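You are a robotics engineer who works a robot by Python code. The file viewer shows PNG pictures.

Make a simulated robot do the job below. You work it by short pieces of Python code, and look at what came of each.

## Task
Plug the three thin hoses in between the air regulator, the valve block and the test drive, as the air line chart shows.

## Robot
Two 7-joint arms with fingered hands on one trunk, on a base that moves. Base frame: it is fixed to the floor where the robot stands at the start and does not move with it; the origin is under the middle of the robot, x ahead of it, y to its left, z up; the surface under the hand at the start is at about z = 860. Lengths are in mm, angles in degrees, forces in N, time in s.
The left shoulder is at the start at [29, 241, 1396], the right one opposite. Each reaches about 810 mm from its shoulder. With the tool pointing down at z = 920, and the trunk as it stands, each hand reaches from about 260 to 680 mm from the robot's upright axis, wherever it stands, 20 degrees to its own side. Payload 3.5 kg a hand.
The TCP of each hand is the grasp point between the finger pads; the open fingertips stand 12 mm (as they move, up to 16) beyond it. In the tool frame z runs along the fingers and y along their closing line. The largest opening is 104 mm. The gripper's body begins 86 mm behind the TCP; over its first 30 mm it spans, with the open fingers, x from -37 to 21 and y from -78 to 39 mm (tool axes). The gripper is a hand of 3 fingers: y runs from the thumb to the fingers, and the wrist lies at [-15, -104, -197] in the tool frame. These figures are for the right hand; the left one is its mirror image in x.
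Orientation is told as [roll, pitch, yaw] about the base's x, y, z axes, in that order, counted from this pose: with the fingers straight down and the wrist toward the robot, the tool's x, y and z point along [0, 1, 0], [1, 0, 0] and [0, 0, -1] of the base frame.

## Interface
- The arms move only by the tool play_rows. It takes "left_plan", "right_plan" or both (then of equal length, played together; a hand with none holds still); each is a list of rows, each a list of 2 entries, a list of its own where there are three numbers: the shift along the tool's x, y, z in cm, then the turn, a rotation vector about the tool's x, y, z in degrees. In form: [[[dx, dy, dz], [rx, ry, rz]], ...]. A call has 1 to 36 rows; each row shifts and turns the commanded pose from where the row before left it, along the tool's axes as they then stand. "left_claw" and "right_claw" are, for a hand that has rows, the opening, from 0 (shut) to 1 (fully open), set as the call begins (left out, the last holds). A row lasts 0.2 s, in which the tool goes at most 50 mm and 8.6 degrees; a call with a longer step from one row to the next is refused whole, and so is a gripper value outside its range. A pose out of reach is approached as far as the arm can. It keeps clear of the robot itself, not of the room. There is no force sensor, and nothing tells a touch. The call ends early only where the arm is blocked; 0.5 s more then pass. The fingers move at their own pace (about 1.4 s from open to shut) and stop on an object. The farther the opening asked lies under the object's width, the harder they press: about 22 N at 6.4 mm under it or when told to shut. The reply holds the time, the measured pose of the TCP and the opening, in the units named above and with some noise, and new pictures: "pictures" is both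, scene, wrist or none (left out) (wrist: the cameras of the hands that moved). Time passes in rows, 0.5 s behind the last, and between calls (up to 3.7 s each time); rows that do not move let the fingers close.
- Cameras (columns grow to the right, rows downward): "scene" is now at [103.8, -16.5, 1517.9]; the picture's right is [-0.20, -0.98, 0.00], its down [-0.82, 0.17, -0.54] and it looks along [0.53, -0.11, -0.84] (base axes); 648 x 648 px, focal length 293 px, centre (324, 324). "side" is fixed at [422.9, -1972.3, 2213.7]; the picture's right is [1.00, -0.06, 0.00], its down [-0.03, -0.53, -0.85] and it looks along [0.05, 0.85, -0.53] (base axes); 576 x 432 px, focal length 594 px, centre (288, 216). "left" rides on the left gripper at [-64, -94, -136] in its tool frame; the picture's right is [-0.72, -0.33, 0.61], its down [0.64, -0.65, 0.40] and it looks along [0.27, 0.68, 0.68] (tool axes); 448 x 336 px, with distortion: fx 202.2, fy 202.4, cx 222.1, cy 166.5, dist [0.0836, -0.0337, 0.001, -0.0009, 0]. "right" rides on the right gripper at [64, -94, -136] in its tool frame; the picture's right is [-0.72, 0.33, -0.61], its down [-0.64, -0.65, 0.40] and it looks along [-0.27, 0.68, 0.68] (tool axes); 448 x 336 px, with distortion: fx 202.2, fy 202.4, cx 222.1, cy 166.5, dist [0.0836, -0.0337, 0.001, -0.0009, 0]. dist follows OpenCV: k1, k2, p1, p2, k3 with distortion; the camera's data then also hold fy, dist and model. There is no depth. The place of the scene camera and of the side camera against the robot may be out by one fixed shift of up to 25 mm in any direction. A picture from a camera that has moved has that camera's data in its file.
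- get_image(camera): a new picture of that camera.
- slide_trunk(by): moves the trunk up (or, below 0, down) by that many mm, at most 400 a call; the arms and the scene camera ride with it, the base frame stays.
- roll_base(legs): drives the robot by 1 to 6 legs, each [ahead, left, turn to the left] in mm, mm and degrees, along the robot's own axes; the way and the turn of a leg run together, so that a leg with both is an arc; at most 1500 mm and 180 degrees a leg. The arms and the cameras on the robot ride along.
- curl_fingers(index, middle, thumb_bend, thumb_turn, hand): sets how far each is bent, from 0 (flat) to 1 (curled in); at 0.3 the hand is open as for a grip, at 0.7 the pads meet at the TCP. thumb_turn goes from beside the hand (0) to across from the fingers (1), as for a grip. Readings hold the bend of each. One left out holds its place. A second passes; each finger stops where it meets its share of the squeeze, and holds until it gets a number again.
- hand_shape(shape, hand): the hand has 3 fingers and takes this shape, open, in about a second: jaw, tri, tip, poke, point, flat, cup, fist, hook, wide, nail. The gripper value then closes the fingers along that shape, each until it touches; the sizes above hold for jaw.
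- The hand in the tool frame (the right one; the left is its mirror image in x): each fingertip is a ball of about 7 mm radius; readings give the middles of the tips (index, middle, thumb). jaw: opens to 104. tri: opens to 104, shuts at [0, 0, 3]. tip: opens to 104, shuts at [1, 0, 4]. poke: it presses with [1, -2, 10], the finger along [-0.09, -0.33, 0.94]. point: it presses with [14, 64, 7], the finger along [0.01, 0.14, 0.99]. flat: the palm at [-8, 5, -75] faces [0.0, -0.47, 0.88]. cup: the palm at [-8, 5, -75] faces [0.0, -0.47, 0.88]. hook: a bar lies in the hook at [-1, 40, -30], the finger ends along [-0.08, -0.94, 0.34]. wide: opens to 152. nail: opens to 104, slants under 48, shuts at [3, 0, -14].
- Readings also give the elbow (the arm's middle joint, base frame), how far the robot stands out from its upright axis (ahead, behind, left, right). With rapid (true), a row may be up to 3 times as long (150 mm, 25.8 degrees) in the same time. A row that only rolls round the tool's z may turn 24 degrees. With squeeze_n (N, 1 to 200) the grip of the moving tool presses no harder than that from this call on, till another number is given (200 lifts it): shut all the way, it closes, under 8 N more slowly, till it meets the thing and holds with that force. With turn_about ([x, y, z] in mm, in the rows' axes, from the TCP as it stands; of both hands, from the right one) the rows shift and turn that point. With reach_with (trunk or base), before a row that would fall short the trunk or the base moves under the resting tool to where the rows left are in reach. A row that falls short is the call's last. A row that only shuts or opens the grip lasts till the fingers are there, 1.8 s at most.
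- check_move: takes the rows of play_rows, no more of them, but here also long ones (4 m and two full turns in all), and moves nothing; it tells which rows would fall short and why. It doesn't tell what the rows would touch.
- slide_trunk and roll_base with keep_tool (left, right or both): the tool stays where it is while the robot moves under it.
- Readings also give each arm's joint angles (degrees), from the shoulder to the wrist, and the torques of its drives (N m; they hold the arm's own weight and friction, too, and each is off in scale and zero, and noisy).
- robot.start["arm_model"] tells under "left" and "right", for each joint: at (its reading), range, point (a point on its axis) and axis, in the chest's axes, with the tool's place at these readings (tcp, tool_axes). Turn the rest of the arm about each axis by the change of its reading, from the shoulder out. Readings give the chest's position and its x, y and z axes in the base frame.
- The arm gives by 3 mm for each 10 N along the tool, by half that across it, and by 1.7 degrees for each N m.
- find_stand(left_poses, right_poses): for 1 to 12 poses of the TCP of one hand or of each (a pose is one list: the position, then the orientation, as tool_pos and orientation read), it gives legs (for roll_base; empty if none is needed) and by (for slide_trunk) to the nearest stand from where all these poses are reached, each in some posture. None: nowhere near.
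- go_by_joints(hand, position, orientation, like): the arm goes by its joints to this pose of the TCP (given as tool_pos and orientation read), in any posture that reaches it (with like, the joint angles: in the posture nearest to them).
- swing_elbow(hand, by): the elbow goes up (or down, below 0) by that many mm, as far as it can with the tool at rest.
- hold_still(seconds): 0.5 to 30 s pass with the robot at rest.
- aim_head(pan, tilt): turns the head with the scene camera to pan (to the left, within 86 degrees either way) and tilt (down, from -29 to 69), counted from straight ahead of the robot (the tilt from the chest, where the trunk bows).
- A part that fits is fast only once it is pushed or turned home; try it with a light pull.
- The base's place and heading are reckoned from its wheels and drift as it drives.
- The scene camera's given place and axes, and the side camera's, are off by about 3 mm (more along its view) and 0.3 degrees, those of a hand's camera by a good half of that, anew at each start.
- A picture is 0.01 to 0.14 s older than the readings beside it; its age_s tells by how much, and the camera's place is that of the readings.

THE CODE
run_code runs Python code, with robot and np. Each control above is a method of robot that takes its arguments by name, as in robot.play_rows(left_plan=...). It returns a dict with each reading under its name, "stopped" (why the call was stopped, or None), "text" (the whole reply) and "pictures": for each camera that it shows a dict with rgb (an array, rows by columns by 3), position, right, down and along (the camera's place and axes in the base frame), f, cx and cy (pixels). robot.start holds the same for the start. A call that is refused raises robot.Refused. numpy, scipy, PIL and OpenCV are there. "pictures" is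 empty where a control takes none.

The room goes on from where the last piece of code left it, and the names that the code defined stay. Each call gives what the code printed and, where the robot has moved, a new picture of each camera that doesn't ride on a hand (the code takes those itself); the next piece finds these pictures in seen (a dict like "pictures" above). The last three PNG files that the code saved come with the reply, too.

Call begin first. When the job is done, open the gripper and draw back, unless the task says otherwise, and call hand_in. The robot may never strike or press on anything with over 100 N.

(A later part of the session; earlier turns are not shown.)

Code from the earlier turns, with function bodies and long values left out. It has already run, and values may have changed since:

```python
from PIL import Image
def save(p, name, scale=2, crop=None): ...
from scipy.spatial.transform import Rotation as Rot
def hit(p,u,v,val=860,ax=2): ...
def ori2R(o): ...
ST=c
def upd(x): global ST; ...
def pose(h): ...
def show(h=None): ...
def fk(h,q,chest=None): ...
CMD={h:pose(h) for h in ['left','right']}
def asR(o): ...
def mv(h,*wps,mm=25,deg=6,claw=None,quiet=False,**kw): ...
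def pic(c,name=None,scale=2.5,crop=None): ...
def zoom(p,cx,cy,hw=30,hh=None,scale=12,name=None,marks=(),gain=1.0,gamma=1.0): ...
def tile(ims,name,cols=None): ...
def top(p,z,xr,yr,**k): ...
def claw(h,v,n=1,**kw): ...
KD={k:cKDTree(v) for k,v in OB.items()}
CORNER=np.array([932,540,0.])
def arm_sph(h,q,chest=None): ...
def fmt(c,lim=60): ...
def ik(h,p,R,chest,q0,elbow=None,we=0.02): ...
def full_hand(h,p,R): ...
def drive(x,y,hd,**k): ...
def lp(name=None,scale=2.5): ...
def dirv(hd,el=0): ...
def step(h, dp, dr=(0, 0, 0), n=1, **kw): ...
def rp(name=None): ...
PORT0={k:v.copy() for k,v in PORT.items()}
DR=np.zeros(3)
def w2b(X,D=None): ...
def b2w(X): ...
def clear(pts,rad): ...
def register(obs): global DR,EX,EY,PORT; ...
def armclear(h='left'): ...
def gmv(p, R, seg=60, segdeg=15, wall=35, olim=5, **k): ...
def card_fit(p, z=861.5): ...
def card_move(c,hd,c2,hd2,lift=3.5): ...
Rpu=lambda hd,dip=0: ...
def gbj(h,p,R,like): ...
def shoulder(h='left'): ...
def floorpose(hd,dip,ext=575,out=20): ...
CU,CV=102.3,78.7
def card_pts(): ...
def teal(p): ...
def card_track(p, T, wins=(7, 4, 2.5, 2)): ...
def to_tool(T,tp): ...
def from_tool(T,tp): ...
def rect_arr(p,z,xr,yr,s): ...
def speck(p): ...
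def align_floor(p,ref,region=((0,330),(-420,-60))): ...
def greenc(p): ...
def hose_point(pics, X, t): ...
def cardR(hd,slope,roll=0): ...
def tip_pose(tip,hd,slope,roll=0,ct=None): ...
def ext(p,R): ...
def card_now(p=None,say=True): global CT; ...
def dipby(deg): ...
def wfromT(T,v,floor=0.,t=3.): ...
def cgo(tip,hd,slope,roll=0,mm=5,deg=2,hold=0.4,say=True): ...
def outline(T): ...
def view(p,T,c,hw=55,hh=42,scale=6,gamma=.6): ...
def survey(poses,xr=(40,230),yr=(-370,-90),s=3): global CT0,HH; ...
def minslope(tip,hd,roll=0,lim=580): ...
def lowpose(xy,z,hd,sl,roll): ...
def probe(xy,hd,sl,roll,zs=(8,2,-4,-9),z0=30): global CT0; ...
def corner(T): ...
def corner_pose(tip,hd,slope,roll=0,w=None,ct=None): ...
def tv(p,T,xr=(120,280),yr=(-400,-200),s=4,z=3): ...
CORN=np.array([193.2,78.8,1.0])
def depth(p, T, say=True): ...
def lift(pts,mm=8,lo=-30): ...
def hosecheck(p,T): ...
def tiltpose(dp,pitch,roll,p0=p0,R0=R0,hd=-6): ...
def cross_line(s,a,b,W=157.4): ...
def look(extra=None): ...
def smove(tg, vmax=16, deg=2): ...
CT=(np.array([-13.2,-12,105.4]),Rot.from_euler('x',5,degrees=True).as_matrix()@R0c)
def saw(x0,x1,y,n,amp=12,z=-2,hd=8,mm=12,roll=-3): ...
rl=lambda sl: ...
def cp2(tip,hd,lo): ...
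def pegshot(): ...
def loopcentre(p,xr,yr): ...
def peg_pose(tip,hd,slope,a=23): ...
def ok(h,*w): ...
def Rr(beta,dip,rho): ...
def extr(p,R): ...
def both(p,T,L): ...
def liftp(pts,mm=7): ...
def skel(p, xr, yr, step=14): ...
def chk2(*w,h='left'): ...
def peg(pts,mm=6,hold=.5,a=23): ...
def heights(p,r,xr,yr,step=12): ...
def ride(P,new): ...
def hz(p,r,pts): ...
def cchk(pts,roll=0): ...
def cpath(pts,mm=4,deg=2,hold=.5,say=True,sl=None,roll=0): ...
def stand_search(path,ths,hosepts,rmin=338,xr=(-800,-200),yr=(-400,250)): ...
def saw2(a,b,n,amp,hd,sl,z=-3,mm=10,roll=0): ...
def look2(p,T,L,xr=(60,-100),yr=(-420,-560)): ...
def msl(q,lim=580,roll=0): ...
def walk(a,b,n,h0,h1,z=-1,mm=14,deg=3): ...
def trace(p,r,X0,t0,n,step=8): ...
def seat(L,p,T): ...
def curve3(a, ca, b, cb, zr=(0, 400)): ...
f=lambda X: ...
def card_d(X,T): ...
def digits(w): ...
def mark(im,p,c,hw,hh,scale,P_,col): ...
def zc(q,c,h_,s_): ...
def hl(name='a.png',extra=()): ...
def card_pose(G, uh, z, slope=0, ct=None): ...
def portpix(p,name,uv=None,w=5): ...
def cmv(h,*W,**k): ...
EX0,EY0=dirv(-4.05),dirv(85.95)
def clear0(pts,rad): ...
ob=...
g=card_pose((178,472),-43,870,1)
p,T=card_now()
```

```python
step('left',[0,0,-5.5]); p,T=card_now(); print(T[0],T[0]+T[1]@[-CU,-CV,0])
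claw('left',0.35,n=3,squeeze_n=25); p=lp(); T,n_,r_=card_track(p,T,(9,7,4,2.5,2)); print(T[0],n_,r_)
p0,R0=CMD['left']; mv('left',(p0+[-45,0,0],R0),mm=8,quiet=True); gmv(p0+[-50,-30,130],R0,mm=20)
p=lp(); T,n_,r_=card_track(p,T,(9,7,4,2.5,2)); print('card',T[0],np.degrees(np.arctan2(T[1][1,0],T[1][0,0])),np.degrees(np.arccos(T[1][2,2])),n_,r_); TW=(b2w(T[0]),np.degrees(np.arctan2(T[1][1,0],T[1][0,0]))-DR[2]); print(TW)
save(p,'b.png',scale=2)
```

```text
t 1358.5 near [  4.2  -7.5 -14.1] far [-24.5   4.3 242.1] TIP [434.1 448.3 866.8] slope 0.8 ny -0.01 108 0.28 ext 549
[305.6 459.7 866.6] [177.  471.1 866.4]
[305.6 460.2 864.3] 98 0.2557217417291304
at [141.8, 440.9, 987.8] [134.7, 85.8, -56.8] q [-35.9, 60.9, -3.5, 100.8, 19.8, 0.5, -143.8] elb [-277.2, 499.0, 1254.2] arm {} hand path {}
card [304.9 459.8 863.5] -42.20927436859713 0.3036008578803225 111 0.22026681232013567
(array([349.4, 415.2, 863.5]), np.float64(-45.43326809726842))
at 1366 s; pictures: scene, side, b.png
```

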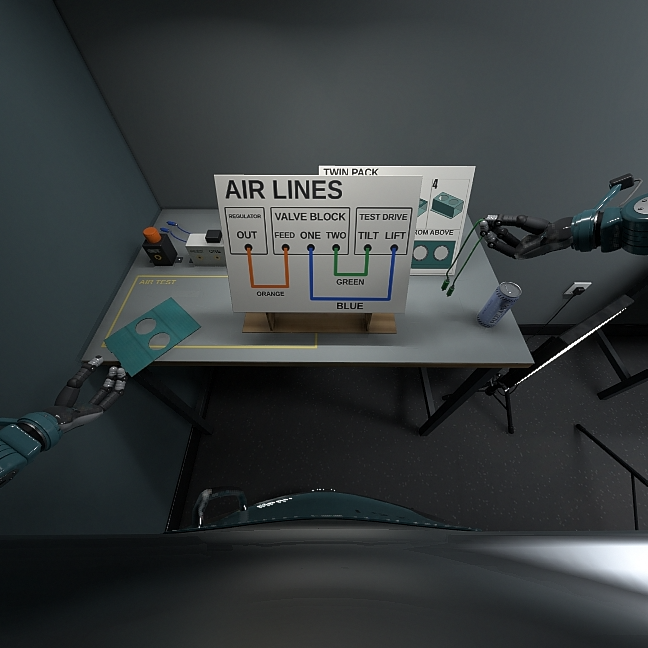

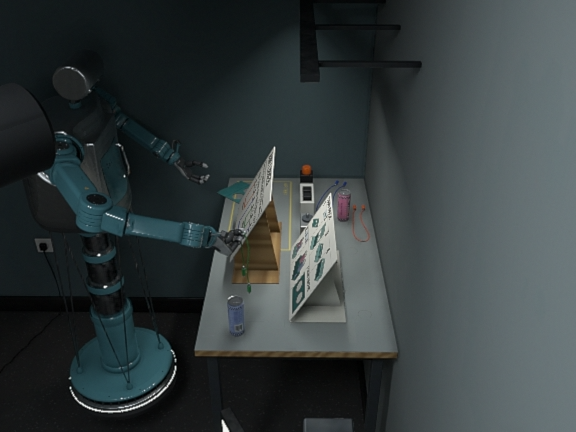

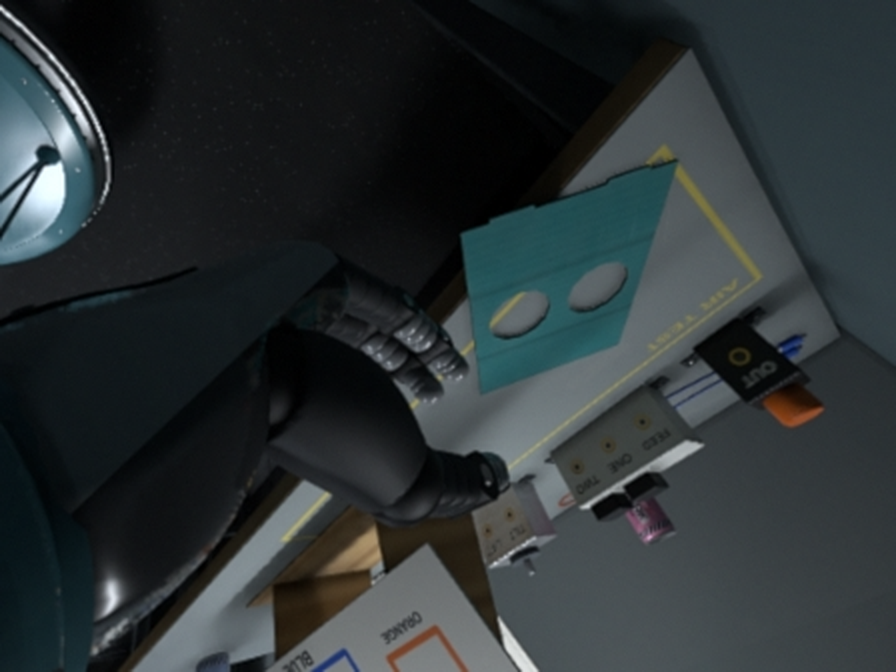

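```python
cmv('right',(np.array([255,-290,1185.]),Rr(-122,-3,88)),mm=12,deg=3); show('right')
drive(-65,-38,0); print(fmt(armclear(),200),fmt(armclear('right'),200))
r,sc=hl()
cc=w2b(TW[0]); Rn=ori2R((0,0,TW[1]+90+DR[2])); print(cc,chk2((cc+[0,0,110],ori2R((0,-40,10))),(cc+[0,0,70],Rn)))
```

```text
right [253.3, -288.5, 1185.1] [144.0, 86.5, 22.0] w 0.0 q [75.0, 78.8, -92.2, 101.7, 136.4, -33.3, 109.5] elb [-125.3, -529.7, 1365.3]
 base [-238.9, -5.2, 0.1] chest [-228.7, -2.4, 1392.1] [0.9996, 0.0053, -0.0268] out [509.0, 240.0, 571.0, 591.0] t 1369.0
left [317.2, 409.6, 986.2] [134.7, 85.7, -56.5] w 34.9 q [-35.4, 60.7, -4.0, 100.3, 19.7, 0.8, -144.0] elb [-105.3, 464.6, 1252.9]
right [432.4, -319.6, 1184.2] [143.9, 86.5, 22.1] w 0.0 q [75.0, 78.8, -92.2, 101.7, 136.4, -33.4, 109.6] elb [55.3, -566.8, 1364.8]
 base [-63.1, -34.1, 0.2] chest [-50.8, -35.5, 1392.4] [0.9996, 0.0075, -0.0275] out [510.0, 240.0, 571.0, 591.0] t 1370.9
{'lwall': 95, 'table': 199} {}
1370.9 [[6.6, 1.9, 3.5], [-8.8, 0.1, 4.3], [-0.3, -5.1, 3.0]]
[304.9 459.8 863.5] 29  row 19, 20, 21, 22, 23, 24, 25, 26, 27, 28, 29 (row 19: joint 3, 7 at its end (1 is at the shoulder); short by 1.0 mm and 
(h, p, R, chest, q0, elbow=None, we=0.02)
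at 1372 s; pictures: scene, side, a.png
```

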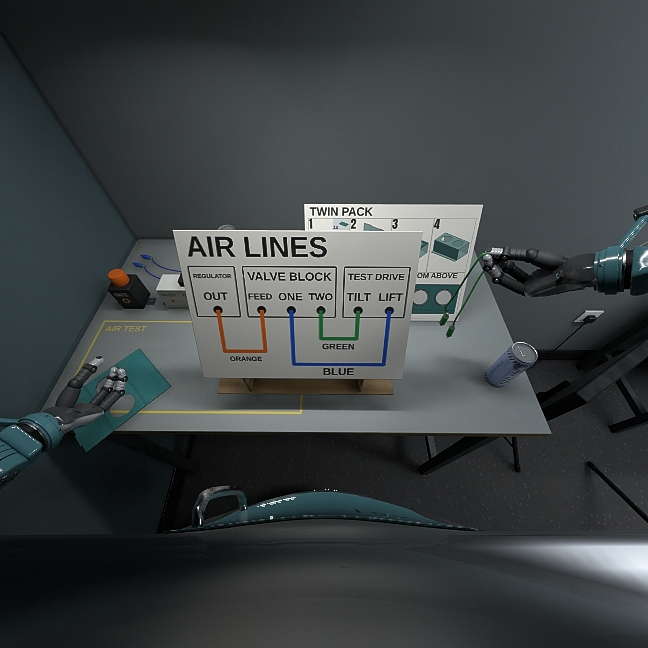

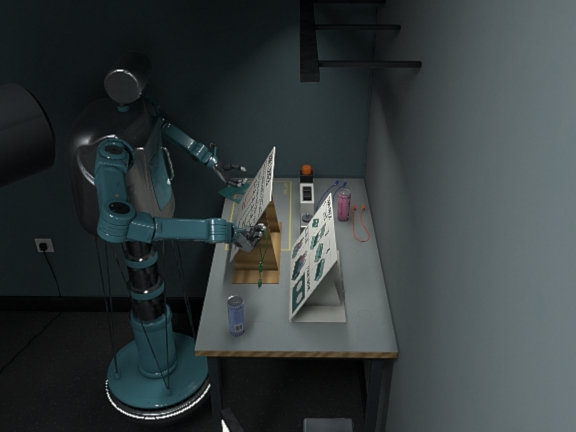

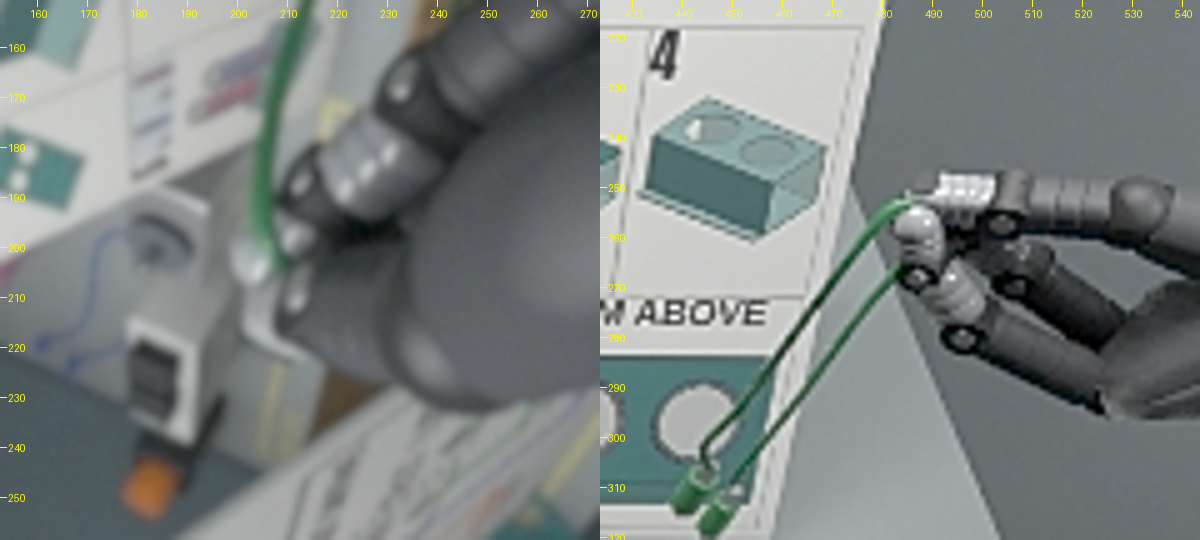

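```python
def jpath(h,q1,q0=None,n=14):
    q0=np.array(ST[h+'_joint angles']) if q0 is None else np.array(q0); mc={}; zmin=1e9; dev=0; a=fk(h,q0)[0]; b=fk(h,q1)[0]
    for f_ in np.linspace(0,1,n):
        q=q0+(np.array(q1)-q0)*f_; t,R,P_,_=fk(h,q)
        for S in (arm_sph(h,q),full_hand(h,t,R)):
            for k,v in clear(*S).items(): mc[k]=min(mc.get(k,1e9),v)
        dev=max(dev,np.linalg.norm(t-(a+(b-a)*f_)))
    return fmt(mc,120),round(dev)
tgp=np.array([300,420,1010.]); tgR=ori2R((0,0,25))
for q0 in ([10,50,-30,90,-80,70,-40],[30,30,-10,90,-40,90,-30],[10,50,-30,90,80,-70,-160],[30,20,0,90,0,-100,-30]):
    for el in ([-60,430,1200],[40,380,1130]):
        q,e,E=ik('left',tgp,tgR,None,np.array(q0,float),elbow=np.array(el,float)); print(np.round(q),round(e,1),E,jpath('left',q) if e<2 else '')
```

```text
[ -19.   48.   11.  118. -155.   67. -138.] 0.0 [ -77.1  434.1 1198.3] ({'chart': 51, 'lwall': 95, 'table': 72}, 187)
[ -11.   27.   21.  118. -160.   76. -161.] 0.1 [ -66.6  351.  1128.4] ({'chart': 36, 'lwall': 95, 'table': 72}, 204)
[ -19.   48.   11.  118. -155.   67. -138.] 0.0 [ -77.1  434.1 1198.3] ({'chart': 51, 'lwall': 95, 'table': 72}, 187)
[ -11.   26.   22.  118. -161.   77. -162.] 0.1 [ -65.2  346.7 1125.9] ({'chart': 35, 'lwall': 95, 'table': 72}, 205)
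[ -22.   58.    6.  118. -154.   62. -127.] 0.5 [ -69.5  463.1 1237.2] ({'chart': 53, 'lwall': 95, 'table': 72}, 179)
[ -22.   62.    4.  118. -154.   61. -123.] 0.2 [ -64.3  472.6 1252.8] ({'chart': 53, 'lwall': 88, 'table': 72}, 176)
[-19.  48.  11. 118.  25. -67.  42.] 0.0 [ -77.2  434.1 1198.3] ({'lwall': 95, 'table': 72}, 53)
[-11.  26.  22. 118.  19. -77.  18.] 0.1 [ -65.3  346.7 1125.9] ({'lwall': 95, 'table': 72}, 63)
at 1372 s; pictures: none, as the robot has not moved
```

```python
gbj('left',tgp,tgR,[-15,38,16,118,22,-72,30]); print(fmt(armclear(),200))
upd(robot.hand_shape(shape='nail',hand='left')); claw('left',0.3,n=2,squeeze_n=5)
Rn=ori2R((0,0,TW[1]+90+DR[2])); gmv(cc+[0,0,60],Rn,mm=20)
p=lp(); save(p,'b.png',scale=2)
Tg=(cc,Rot.from_euler('z',TW[1]+DR[2],degrees=True).as_matrix())
T,n_,r_=card_track(p,Tg,(9,7,4,2.5,2)); print('card',T[0],np.degrees(np.arctan2(T[1][1,0],T[1][0,0])),np.degrees(np.arccos(T[1][2,2])),n_,r_)
top(p,863,(430,170),(600,320),s=2.5,grid=20).save('a.png')
```

```text
left [299.5, 419.1, 1009.0] [-0.2, -0.1, 25.1] w 35.1 q [-15.2, 36.5, 16.4, 118.1, 22.6, -72.4, 29.8] elb [-77.1, 388.3, 1154.7]
 base [-62.7, -34.2, 0.2] chest [-51.3, -35.7, 1392.0] [0.9996, 0.0075, -0.0269] out [509.0, 240.0, 496.0, 591.0] t 1379.1
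{'lwall': 170}
at [305.9, 461.7, 924.9] [0.2, -0.2, 47.5] q [-7.8, 25.6, 13.5, 100.0, 2.4, -67.4, 43.2] elb [-50.0, 341.4, 1121.4] arm {} hand path {}
card [304.2 461.6 864.5] -42.4655894766272 0.8083616870632266 97 0.24500025647362844
at 1385 s; pictures: scene, side, b.png, a.png
```

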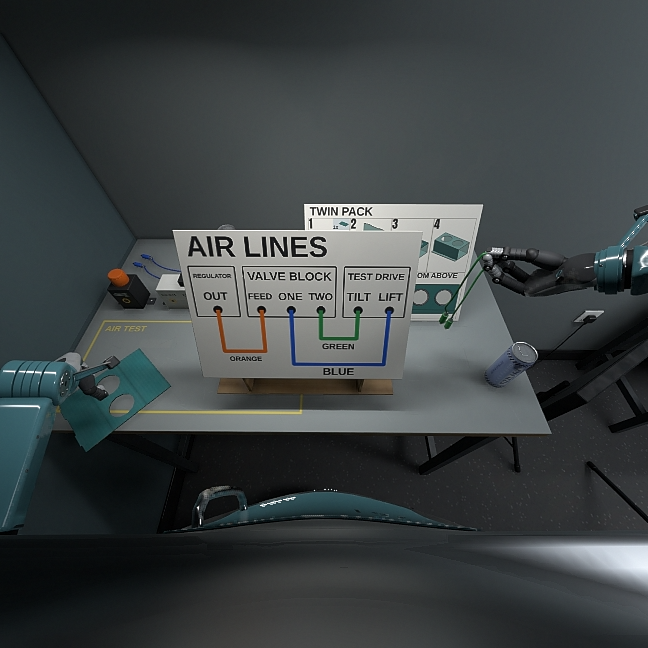

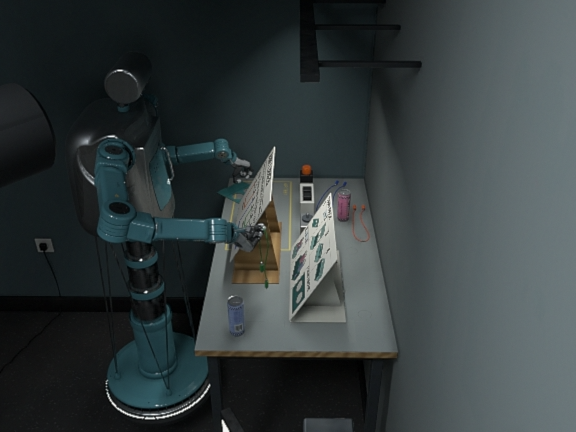

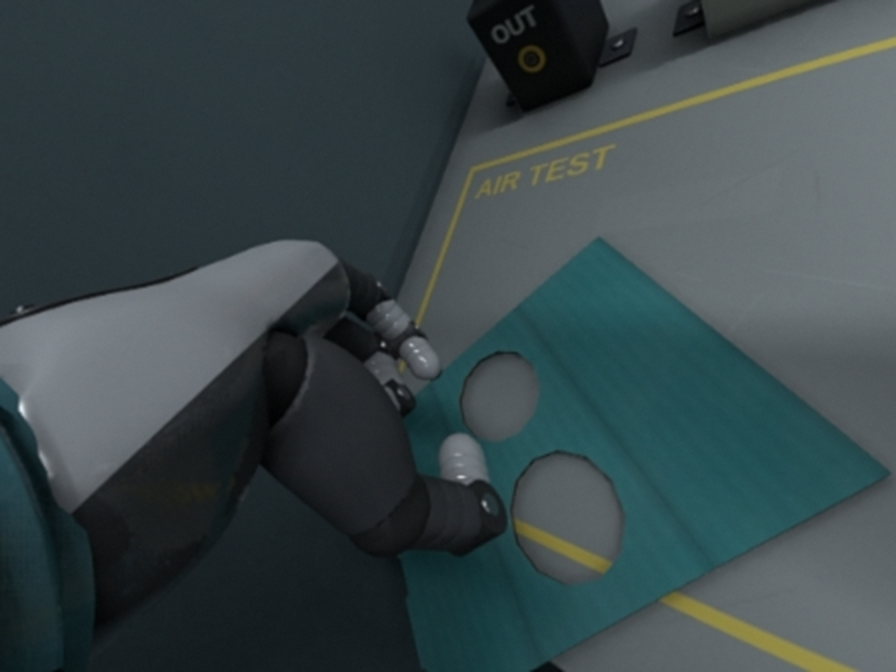

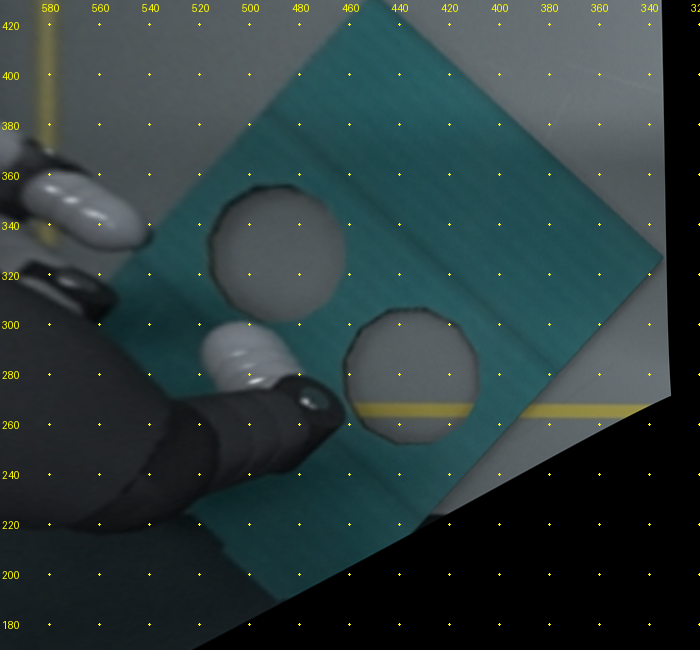

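```python
home=w2b([461,394.5,863]); print(home)
card_move((304.5,461.8),47.6,home[:2],DR[2])
gmv(home+[-10,-10,90],ori2R((0,0,DR[2])),mm=20)
p=lp(); save(p,'b.png',scale=2)
Tg=(home,Rot.from_euler('z',-90+DR[2],degrees=True).as_matrix())
T,n_,r_=card_track(p,Tg,(14,9,7,4,2.5,2)); print('card',T[0],b2w(T[0]),np.degrees(np.arctan2(T[1][1,0],T[1][0,0]))-DR[2],np.degrees(np.arccos(T[1][2,2])),n_,r_)
top(p,863,(560,280),(600,280),s=2.5,grid=20).save('a.png')
```

```text
[417.5 445.4 863. ]
  p [304.9, 465.4, 854.1] cmd-p [-0.4 -1.3 -2.6] o [0.2, -0.2, 47.5] tq [4.39, 5.36, 1.57, 4.49, -0.13, 0.51, 0.02] tips [-2.3, 22.8, -13.7] [-0.9, -24.0, -15.0] w 31.8
  p [305.5, 466.1, 853.0] cmd-p [-1.  -2.  -1.5] o [0.2, -0.2, 47.5] tq [3.6, 5.46, 1.81, 4.91, -0.15, 0.45, 0.03] tips [-3.6, 11.8, -13.9] [-3.3, -15.4, -15.1] w 12.1
  p [419.1, 449.6, 856.5] cmd-p [-0.5 -2.  -2.5] o [0.3, 0.2, 3.4] tq [7.93, 8.23, 2.87, 3.94, 0.22, 0.62, 0.05] tips [-3.0, 12.1, -12.3] [-3.3, -15.4, -15.1] w 11.4
at [407.3, 433.8, 953.4] [-0.2, 0.3, 3.2] q [10.7, 47.0, -10.0, 81.6, 45.2, -49.6, 4.6] elb [24.6, 422.5, 1190.0] arm {} hand path {}
card [409.3 449.4 862.5] [453.  398.9 862.5] -85.49782141604308 1.0788481697178378 98 0.2459438285806003
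at 1400 s; pictures: scene, side, b.png, a.png
```

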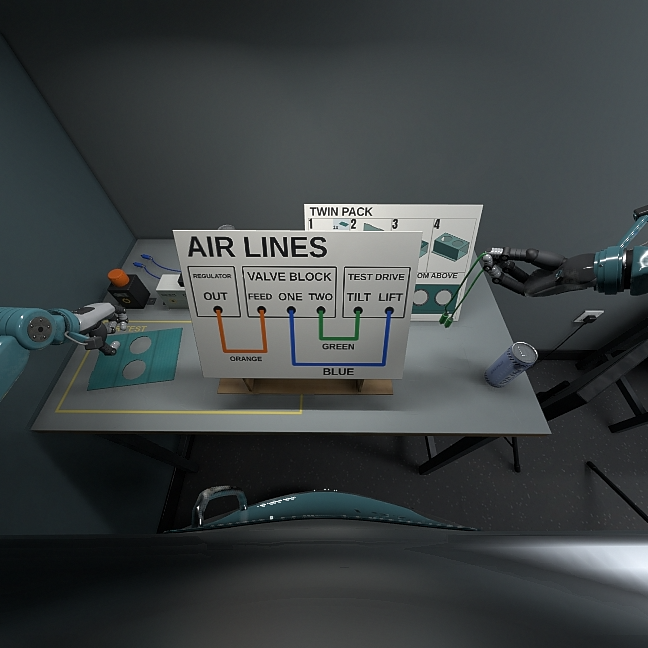

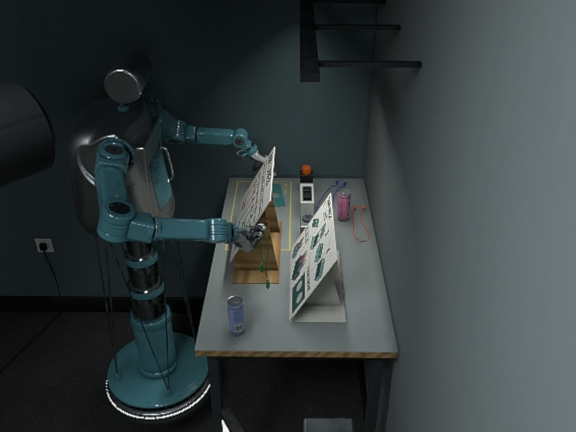

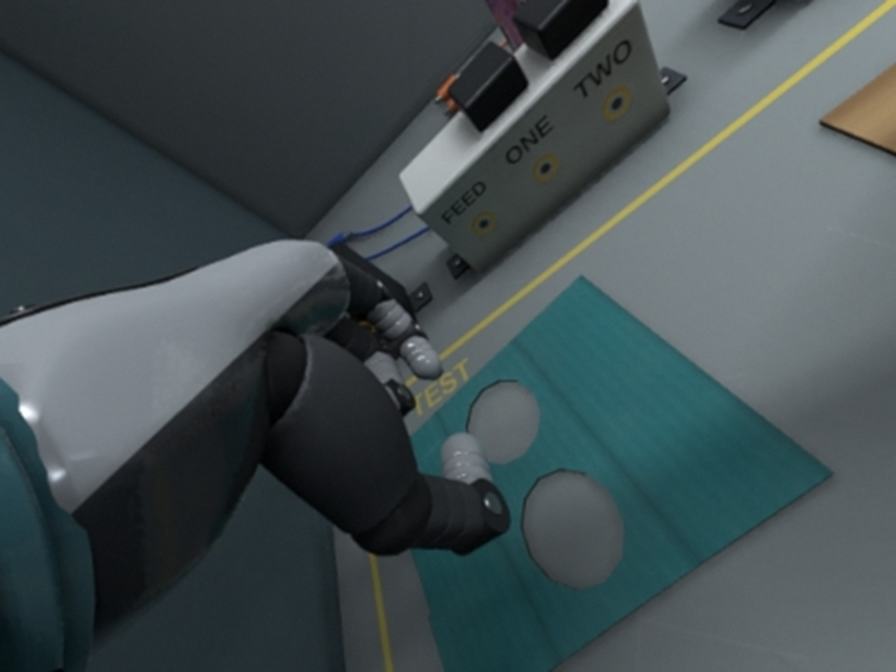

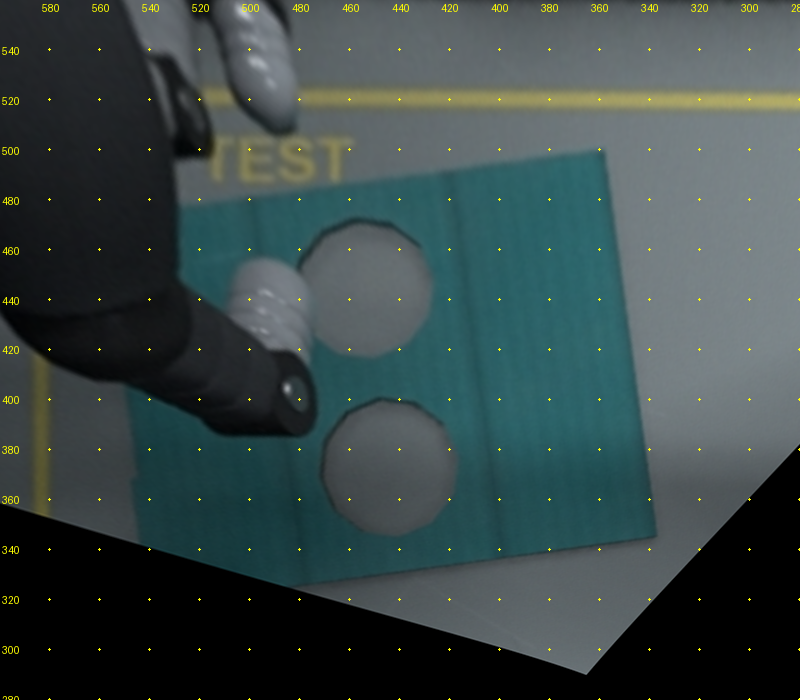

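```python
card_move((409.3,449.2),7.7,(419,444),2.2)
gmv(home+[-10,-10,90],ori2R((0,0,DR[2])),mm=20)
p=lp()
ob=[(p,PORT0[n],portpix(p,n,None,7)) for n in ('FEED','ONE','TWO')]; print([o[2] for o in ob]); register(ob)
T,n_,r_=card_track(p,Tg,(14,9,7,4,2.5,2)); print('card',T[0],b2w(T[0]),np.degrees(np.arctan2(T[1][1,0],T[1][0,0]))-DR[2],np.degrees(np.arccos(T[1][2,2])),n_,r_)
s0=robot.start['pictures']['scene']; sc=pic('scene')
tile([top(s0,862,(620,260),(600,160),s=1.6,grid=40),top(sc,862,(620-40,260-40),(600+50,160+50),s=1.6,grid=40)],'a.png')
```

```text
p [409.9, 451.5, 853.5] cmd-p [-1.1  1.4 -2. ] o [-0.4, 0.2, 7.3] tq [6.39, 7.68, 2.42, 3.55, 0.28, 0.32, 0.04] tips [-2.2, 22.7, -13.7] [-1.2, -24.3, -14.7] w 31.5
  p [409.5, 451.7, 853.4] cmd-p [-0.7  1.2 -1.9] o [-0.4, 0.2, 7.3] tq [6.57, 7.19, 2.18, 3.81, 0.25, 0.38, 0.06] tips [-3.3, 13.1, -13.4] [-3.3, -16.0, -13.9] w 12.6
  p [419.5, 444.8, 854.8] cmd-p [ 0.6  1.4 -0.8] o [-0.4, 0.0, 2.0] tq [7.89, 7.47, 2.89, 4.07, 0.16, 0.63, 0.05] tips [-3.3, 13.1, -13.4] [-3.3, -16.0, -13.9] w 12.7
at [409.8, 436.0, 952.5] [-0.1, 0.0, 3.1] q [11.3, 47.3, -10.8, 80.6, 46.0, -48.6, 3.9] elb [26.7, 424.8, 1189.7] arm {} hand path {}
[array([242.7, 110.6]), array([273.7,  82.2]), array([311.9,  45.7])]
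drift [-33.14  60.71   3.58] res [ 1.5  -1.09  1.08 -1.06 -1.37  2.44]
card [416.4 443.  863.5] [458.1 391.5 863.5] -88.33321072414988 0.6759298095100486 103 0.2377363458541989
at 1411 s; pictures: scene, side, a.png
```

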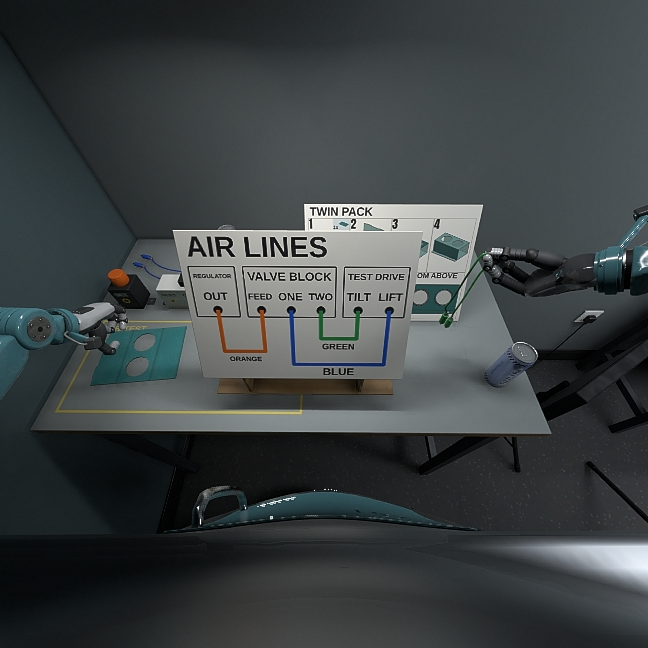

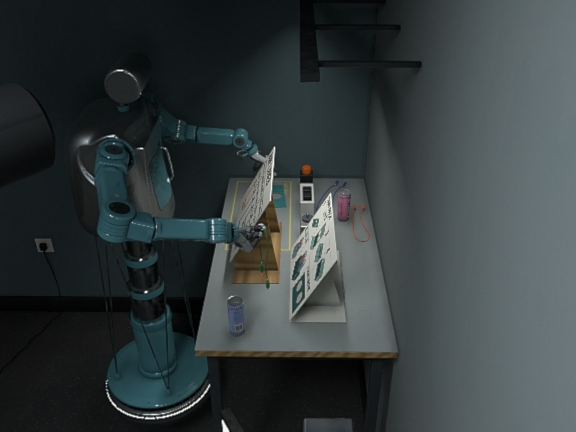

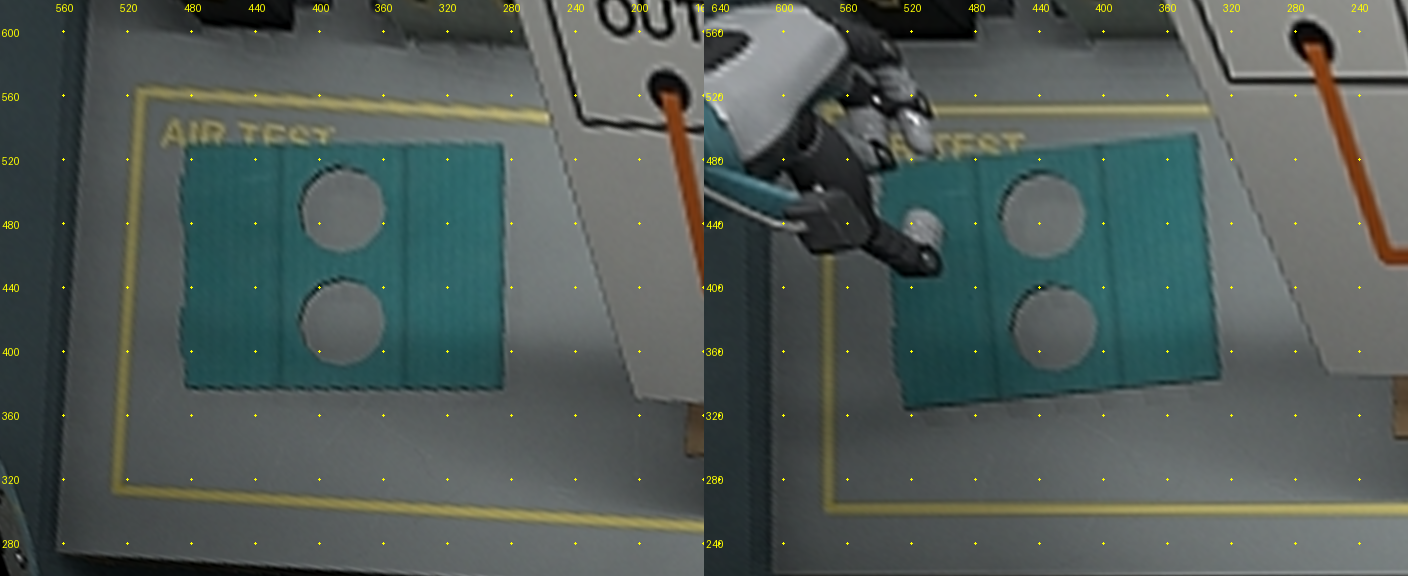

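```python
gmv(np.array([150,330,1000.]),ori2R((0,0,0)),mm=30)
gmv(np.array([110,290,800.]),ori2R((0,-10,0)),mm=30)
dy=140
for z in (1260,1220):
  for be in (-122,-105):
    W=[(np.array([300,-290,z]),Rr(-122,-3,88)),(np.array([225,-100,z]),Rr(be,-3,88)),(np.array([230,330-dy,z]),Rr(be+15,-3,88))]
    print(z,be,chk2(*W,h='right')[:130])
```

```text
at [150.8, 332.4, 998.2] [0.1, -0.2, 0.3] q [-59.5, 38.1, 24.4, 139.8, 27.3, -46.2, 20.9] elb [-224.1, 400.6, 1259.7] arm {} hand path {}
at [110.1, 291.3, 801.4] [0.1, -10.1, 0.0] q [-45.5, 18.5, 1.5, 97.0, 9.3, -3.1, 9.0] elb [-222.8, 301.5, 1176.2] arm {} hand path {}
1260 -122 16 : row 6, 7, 8, 9, 10, 11, 12, 13 (row 6: joint 4 at its end (1 is at the shoulder); short by 35.0 mm and 0.0 degrees; anoth
1260 -105 16 : row 6, 7, 8, 9 (row 6: joint 4 at its end (1 is at the shoulder); short by 9.0 mm and 0.0 degrees; another posture of the
1220 -122 16 : row 6, 7, 8, 9, 10, 11, 12, 13 (row 6: joint 4 at its end (1 is at the shoulder); short by 22.0 mm and 0.0 degrees; anoth
1220 -105 16 : row 7, 8, 9 (row 7: joint 4 at its end (1 is at the shoulder); short by 30.0 mm and 2.0 degrees; another posture of the a
at 1424 s; pictures: scene, side
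```

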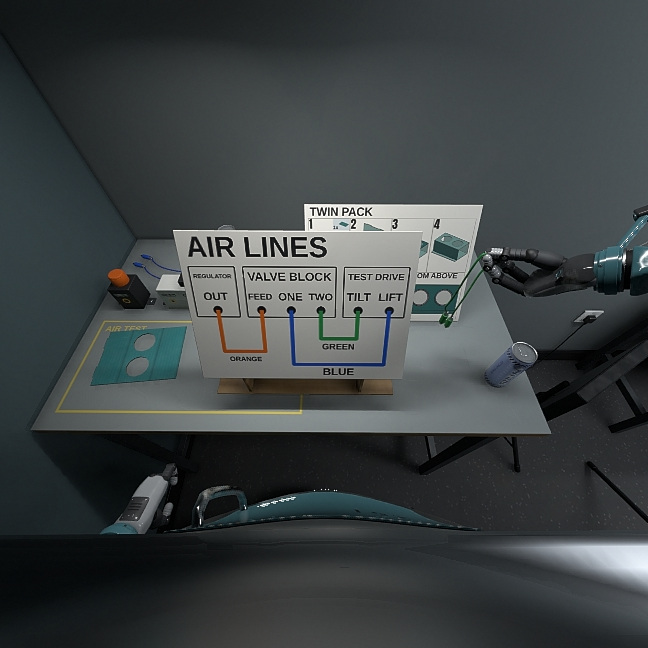

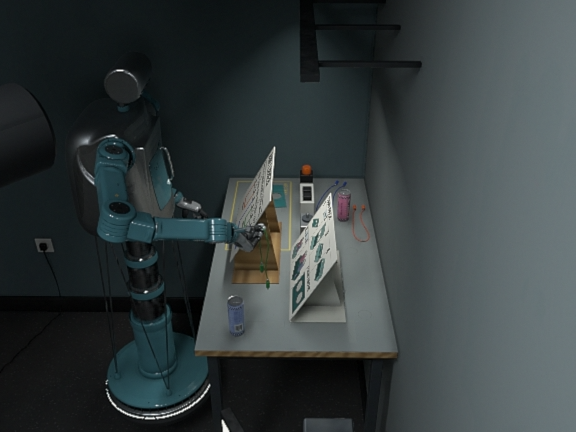

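```python
def bf(q,base=None):
    bx,by,th=base or ST['robot x, y, heading']; return Rot.from_euler('z',th,degrees=True).apply(np.array(q,float))+[bx,by,0]
for be in (-125,-112,-100):
    W=[(bf([490,-50,1200]),Rr(-115,-3,88)),(bf([460,250,1200]),Rr(be,-3,88)),(bf([460,250,1000]),Rr(be,5,88))]
    print(be,chk2(*W,h='right')[:150])
    for z in (1200,1100,1040,1000,960):
        q=(np.array([380,385,z]),Rr(be,3,88)); print('   ',z,fmt(clear(*full_hand('right',*q)),60),end='')
    print()
```

```text
-125 18 : row 12, 13 (row 12: the arm would meet the robot's body; short by 38.0 mm and 1.0 degrees; another posture of the arm rea
    1200 {}    1100 {}    1040 {'chart': 42}    1000 {'chart': 24}    960 {'chart': 8, 'table': 47}
-112 OK
    1200 {}    1100 {'chart': 43}    1040 {'chart': 16}    1000 {'chart': 2}    960 {'chart': 0, 'table': 47}
-100 OK
    1200 {}    1100 {'chart': 23}    1040 {'chart': 5}    1000 {'chart': -1}    960 {'chart': -12, 'table': 47}
at 1424 s; pictures: scene, side
```

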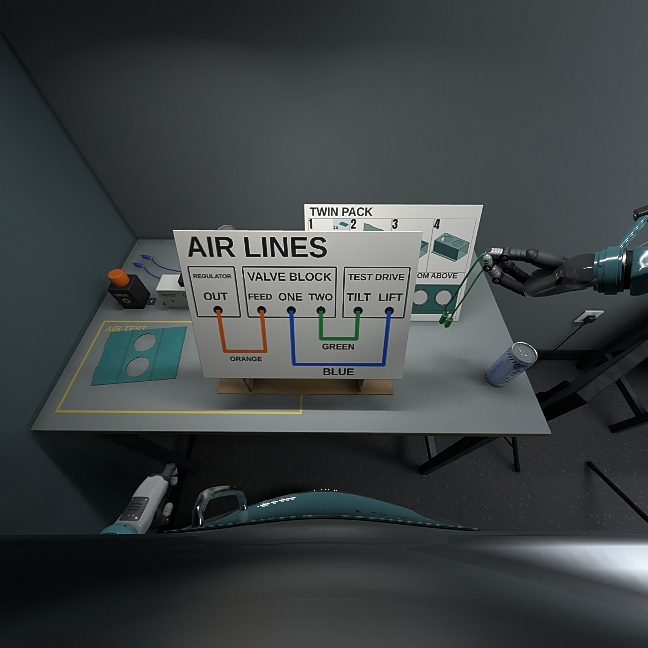

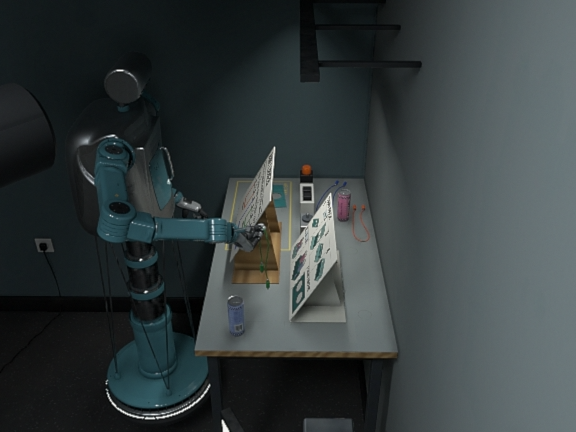

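```python
gmv(bf([150,260,780]),ori2R((0,-10,0)),mm=25)
W=[(bf([490,-50,1200]),Rr(-115,-3,88)),(bf([460,250,1200]),Rr(-112,-3,88)),(bf([450,320,1200]),Rr(-110,-3,88)),(bf([450,320,1130]),Rr(-110,0,88)),(bf([400,270,990]),Rr(-110,5,88))]
print(chk2(*W,h='right'))
drive(-280,-30,0)
cmv('right',(bf([490,-50,1200]),Rr(-115,-3,88)),(bf([460,250,1200]),Rr(-112,-3,88)),mm=20,deg=3); show()
print(fmt(armclear(),200),fmt(armclear('right'),200)); r,sc=hl()
```

```text
at [86.8, 228.4, 781.4] [0.2, -10.0, 0.0] q [-45.8, 6.9, 0.2, 94.2, 3.2, 0.1, 3.4] elb [-231.5, 240.3, 1168.0] arm {} hand path {}
21 : row 14, 15 (row 14: the arm would meet the robot's body; short by 12.0 mm and 0.0 degrees; another posture of the arm rea
left [-133.4, 233.6, 780.3] [0.1, -10.1, -0.1] w 30.1 q [-45.8, 7.0, 0.2, 94.2, 3.3, 0.1, 3.5] elb [-453.4, 249.5, 1166.9]
right [210.1, -315.8, 1185.7] [143.4, 86.4, 21.3] w 0.0 q [75.0, 78.8, -92.2, 101.6, 136.4, -33.3, 109.5] elb [-168.0, -560.0, 1367.0]
 base [-277.6, -30.6, 0.3] chest [-272.2, -29.4, 1391.5] [0.9997, 0.0047, -0.026] out [509.0, 240.0, 326.0, 591.0] t 1428.0
left [-133.5, 233.6, 780.2] [0.0, -9.9, -0.2] w 30.1 q [-45.7, 7.0, 0.2, 94.0, 3.3, 0.1, 3.5] elb [-453.4, 249.5, 1166.9]
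right [180.5, 221.2, 1199.8] [142.8, 86.3, 30.8] w 0.0 q [43.0, -12.6, -51.6, 84.1, 31.9, -61.5, 173.2] elb [-46.2, -181.4, 1186.6]
 base [-278.0, -30.6, 0.3] chest [-271.2, -30.0, 1393.1] [0.9996, 0.0048, -0.0265] out [482.0, 240.0, 326.0, 303.0] t 1434.9
{} {}
1434.9 [[6.6, 1.9, 3.5], [-8.8, 0.1, 4.3], [-1.8, -5.3, 3.6]]
at 1435 s; pictures: scene, side, a.png
```

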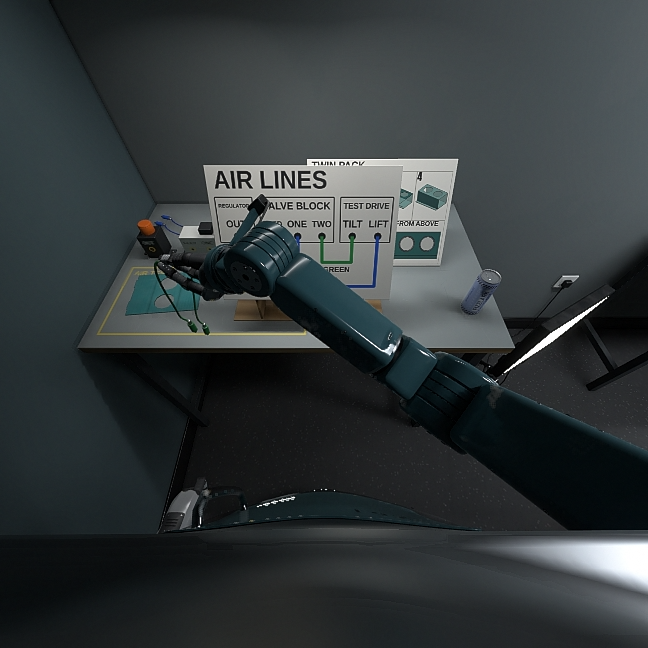

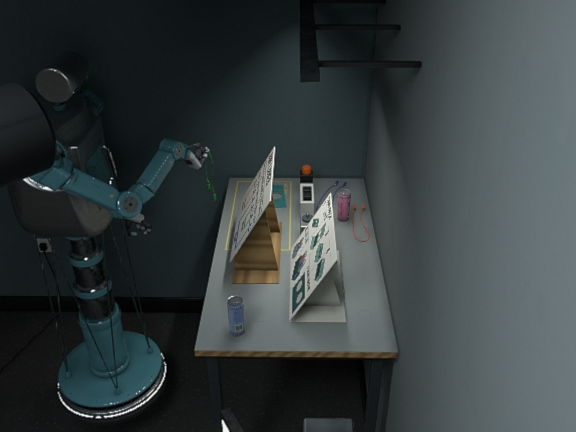

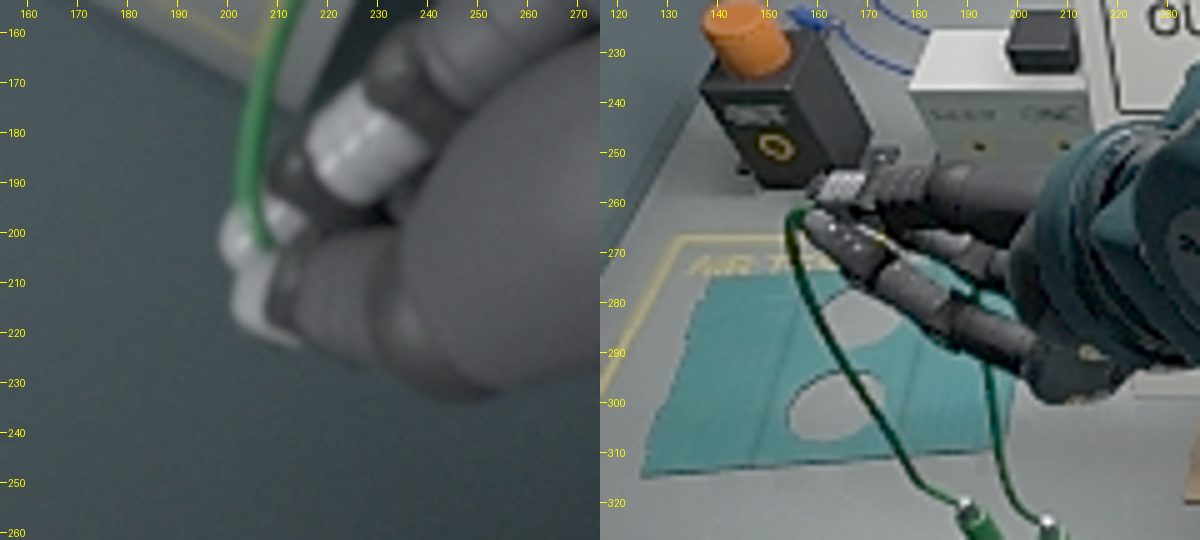

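```python
drive(-270,190,0); print(fmt(armclear(),200),fmt(armclear('right'),200),fmt(clear(*full_hand('right',*pose('right'))),200))
assert ST['right_tool_pos'][1]>425
drive(-25,190,0); print(fmt(armclear(),200),fmt(armclear('right'),200),fmt(clear(*full_hand('right',*pose('right'))),200))
p0,R0=CMD['right']
for be,dip in ((-112,-3),(-116,10),(-120,20)):
    W=[(p0+[10,5,-70],Rr(-112,-3,88)),(p0+[-20,-10,-150],Rr(be,dip,88)),(p0+[-50,-25,-230],Rr(be,dip,88))]
    print(be,dip,chk2(*W,h='right')[:120],[fmt(clear(*full_hand('right',*w)),70) for w in W])
```

```text
left [-124.4, 457.2, 778.8] [-0.1, -9.9, -0.1] w 30.1 q [-45.7, 7.0, 0.2, 94.0, 3.3, 0.1, 3.5] elb [-445.3, 465.7, 1170.7]
right [188.6, 444.2, 1199.1] [142.4, 86.2, 30.3] w 0.0 q [43.0, -12.6, -51.6, 84.1, 31.9, -61.5, 173.2] elb [-35.5, 38.9, 1185.0]
 base [-275.1, 192.6, 0.3] chest [-262.8, 192.7, 1391.2] [0.9996, 0.0047, -0.0265] out [482.0, 240.0, 327.0, 303.0] t 1441.0
{'lwall': 93} {} {'lwall': 160}
left [129.4, 454.2, 780.2] [0.0, -9.9, -0.2] w 30.1 q [-45.7, 7.0, 0.2, 94.0, 3.3, 0.2, 3.5] elb [-194.0, 468.5, 1168.1]
right [442.8, 441.8, 1198.6] [143.2, 86.3, 31.0] w 0.0 q [43.0, -12.6, -51.6, 84.1, 31.9, -61.5, 173.2] elb [216.5, 38.3, 1185.8]
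 base [-21.0, 192.2, 0.5] chest [-10.4, 190.4, 1392.1] [0.9996, 0.0049, -0.027] out [482.0, 240.0, 326.0, 303.0] t 1443.2
{'lwall': 93} {'chart': 103} {'chart': 84, 'lwall': 161}
-112 -3 OK [{'chart': 53}, {'chart': 34}, {'chart': 16, 'table': 52}]
-116 10 6 : row 4 (row 4: the arm would meet the robot's body; short by 26.0 mm and 4.0 degrees; another posture of the arm reac [{'chart': 53}, {'chart': 59}, {'chart': 43, 'table': 60}]
-120 20 8 : row 4, 5, 6, 7, 8 (row 4: the arm would meet the robot's body; short by 12.0 mm and 3.0 degrees; another posture of  [{'chart': 53}, {}, {'chart': 62, 'table': 68}]
at 1444 s; pictures: scene, side
```

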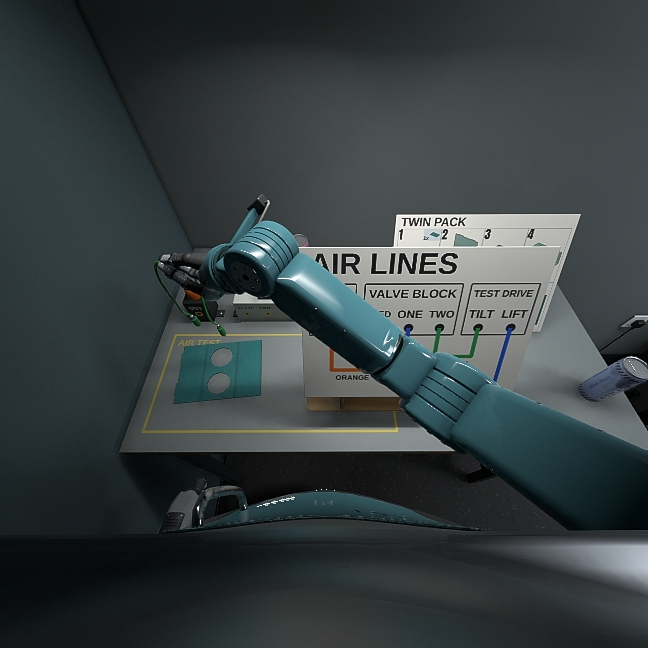

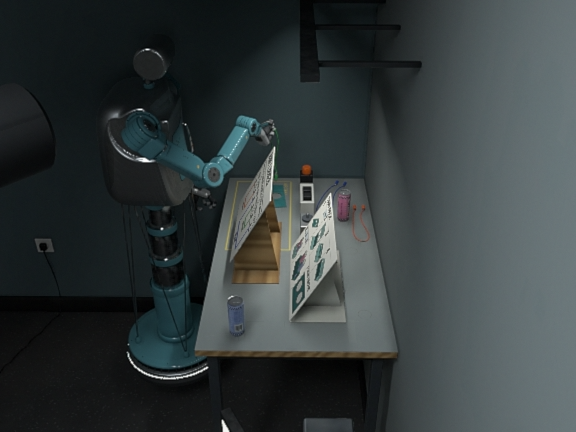

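```python
def rstep(q,R,lim=22,mm=12):
    c=chk2((np.array(q,float),R),h='right')
    hc=min(clear(*full_hand('right',np.array(q,float),R)).values())
    qq,e,E=ik('right',np.array(q,float),R,None,np.array(ST['right_joint angles'])); ac=min(clear(*arm_sph('right',qq)).values())
    if c!='OK' or hc<lim or ac<lim: print('skip',q,c[:100],round(hc),round(ac)); return False
    mv('right',(np.array(q,float),R),mm=mm,deg=3,quiet=True); print(ST['right_tool_pos'],ST['right_joint angles'],'arm',fmt(armclear('right'),120),'hand',round(hc)); return True
for q,dip in (((450,455,1140),0),((435,455,1090),3),((415,452,1040),5),((390,450,1000),7)):
    if not rstep(q,Rr(-112,dip,88)): break
sc=pic('scene'); r=rp(); tile([zc(sc,np.array([420,440,900.]),75,5),Image.fromarray(r['rgb']).resize((896,672))],'a.png')
```

```text
[448.4, 454.6, 1140.0] [43.8, -13.2, -57.0, 73.0, 33.6, -53.0, 172.3] arm {'chart': 78} hand 69
[434.8, 454.8, 1091.2] [40.9, -13.3, -59.9, 69.7, 31.5, -50.7, 172.5] arm {'chart': 72} hand 65
[415.6, 450.2, 1041.8] [35.8, -12.9, -61.5, 67.5, 28.4, -47.2, 171.5] arm {'chart': 67} hand 61
skip (390, 450, 1000) 2 : row 1, 2 (row 1: the arm would meet the robot's body; short by 10.0 mm and 0.0 degrees; another  64 72
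at 1454 s; pictures: scene, side, a.png
```

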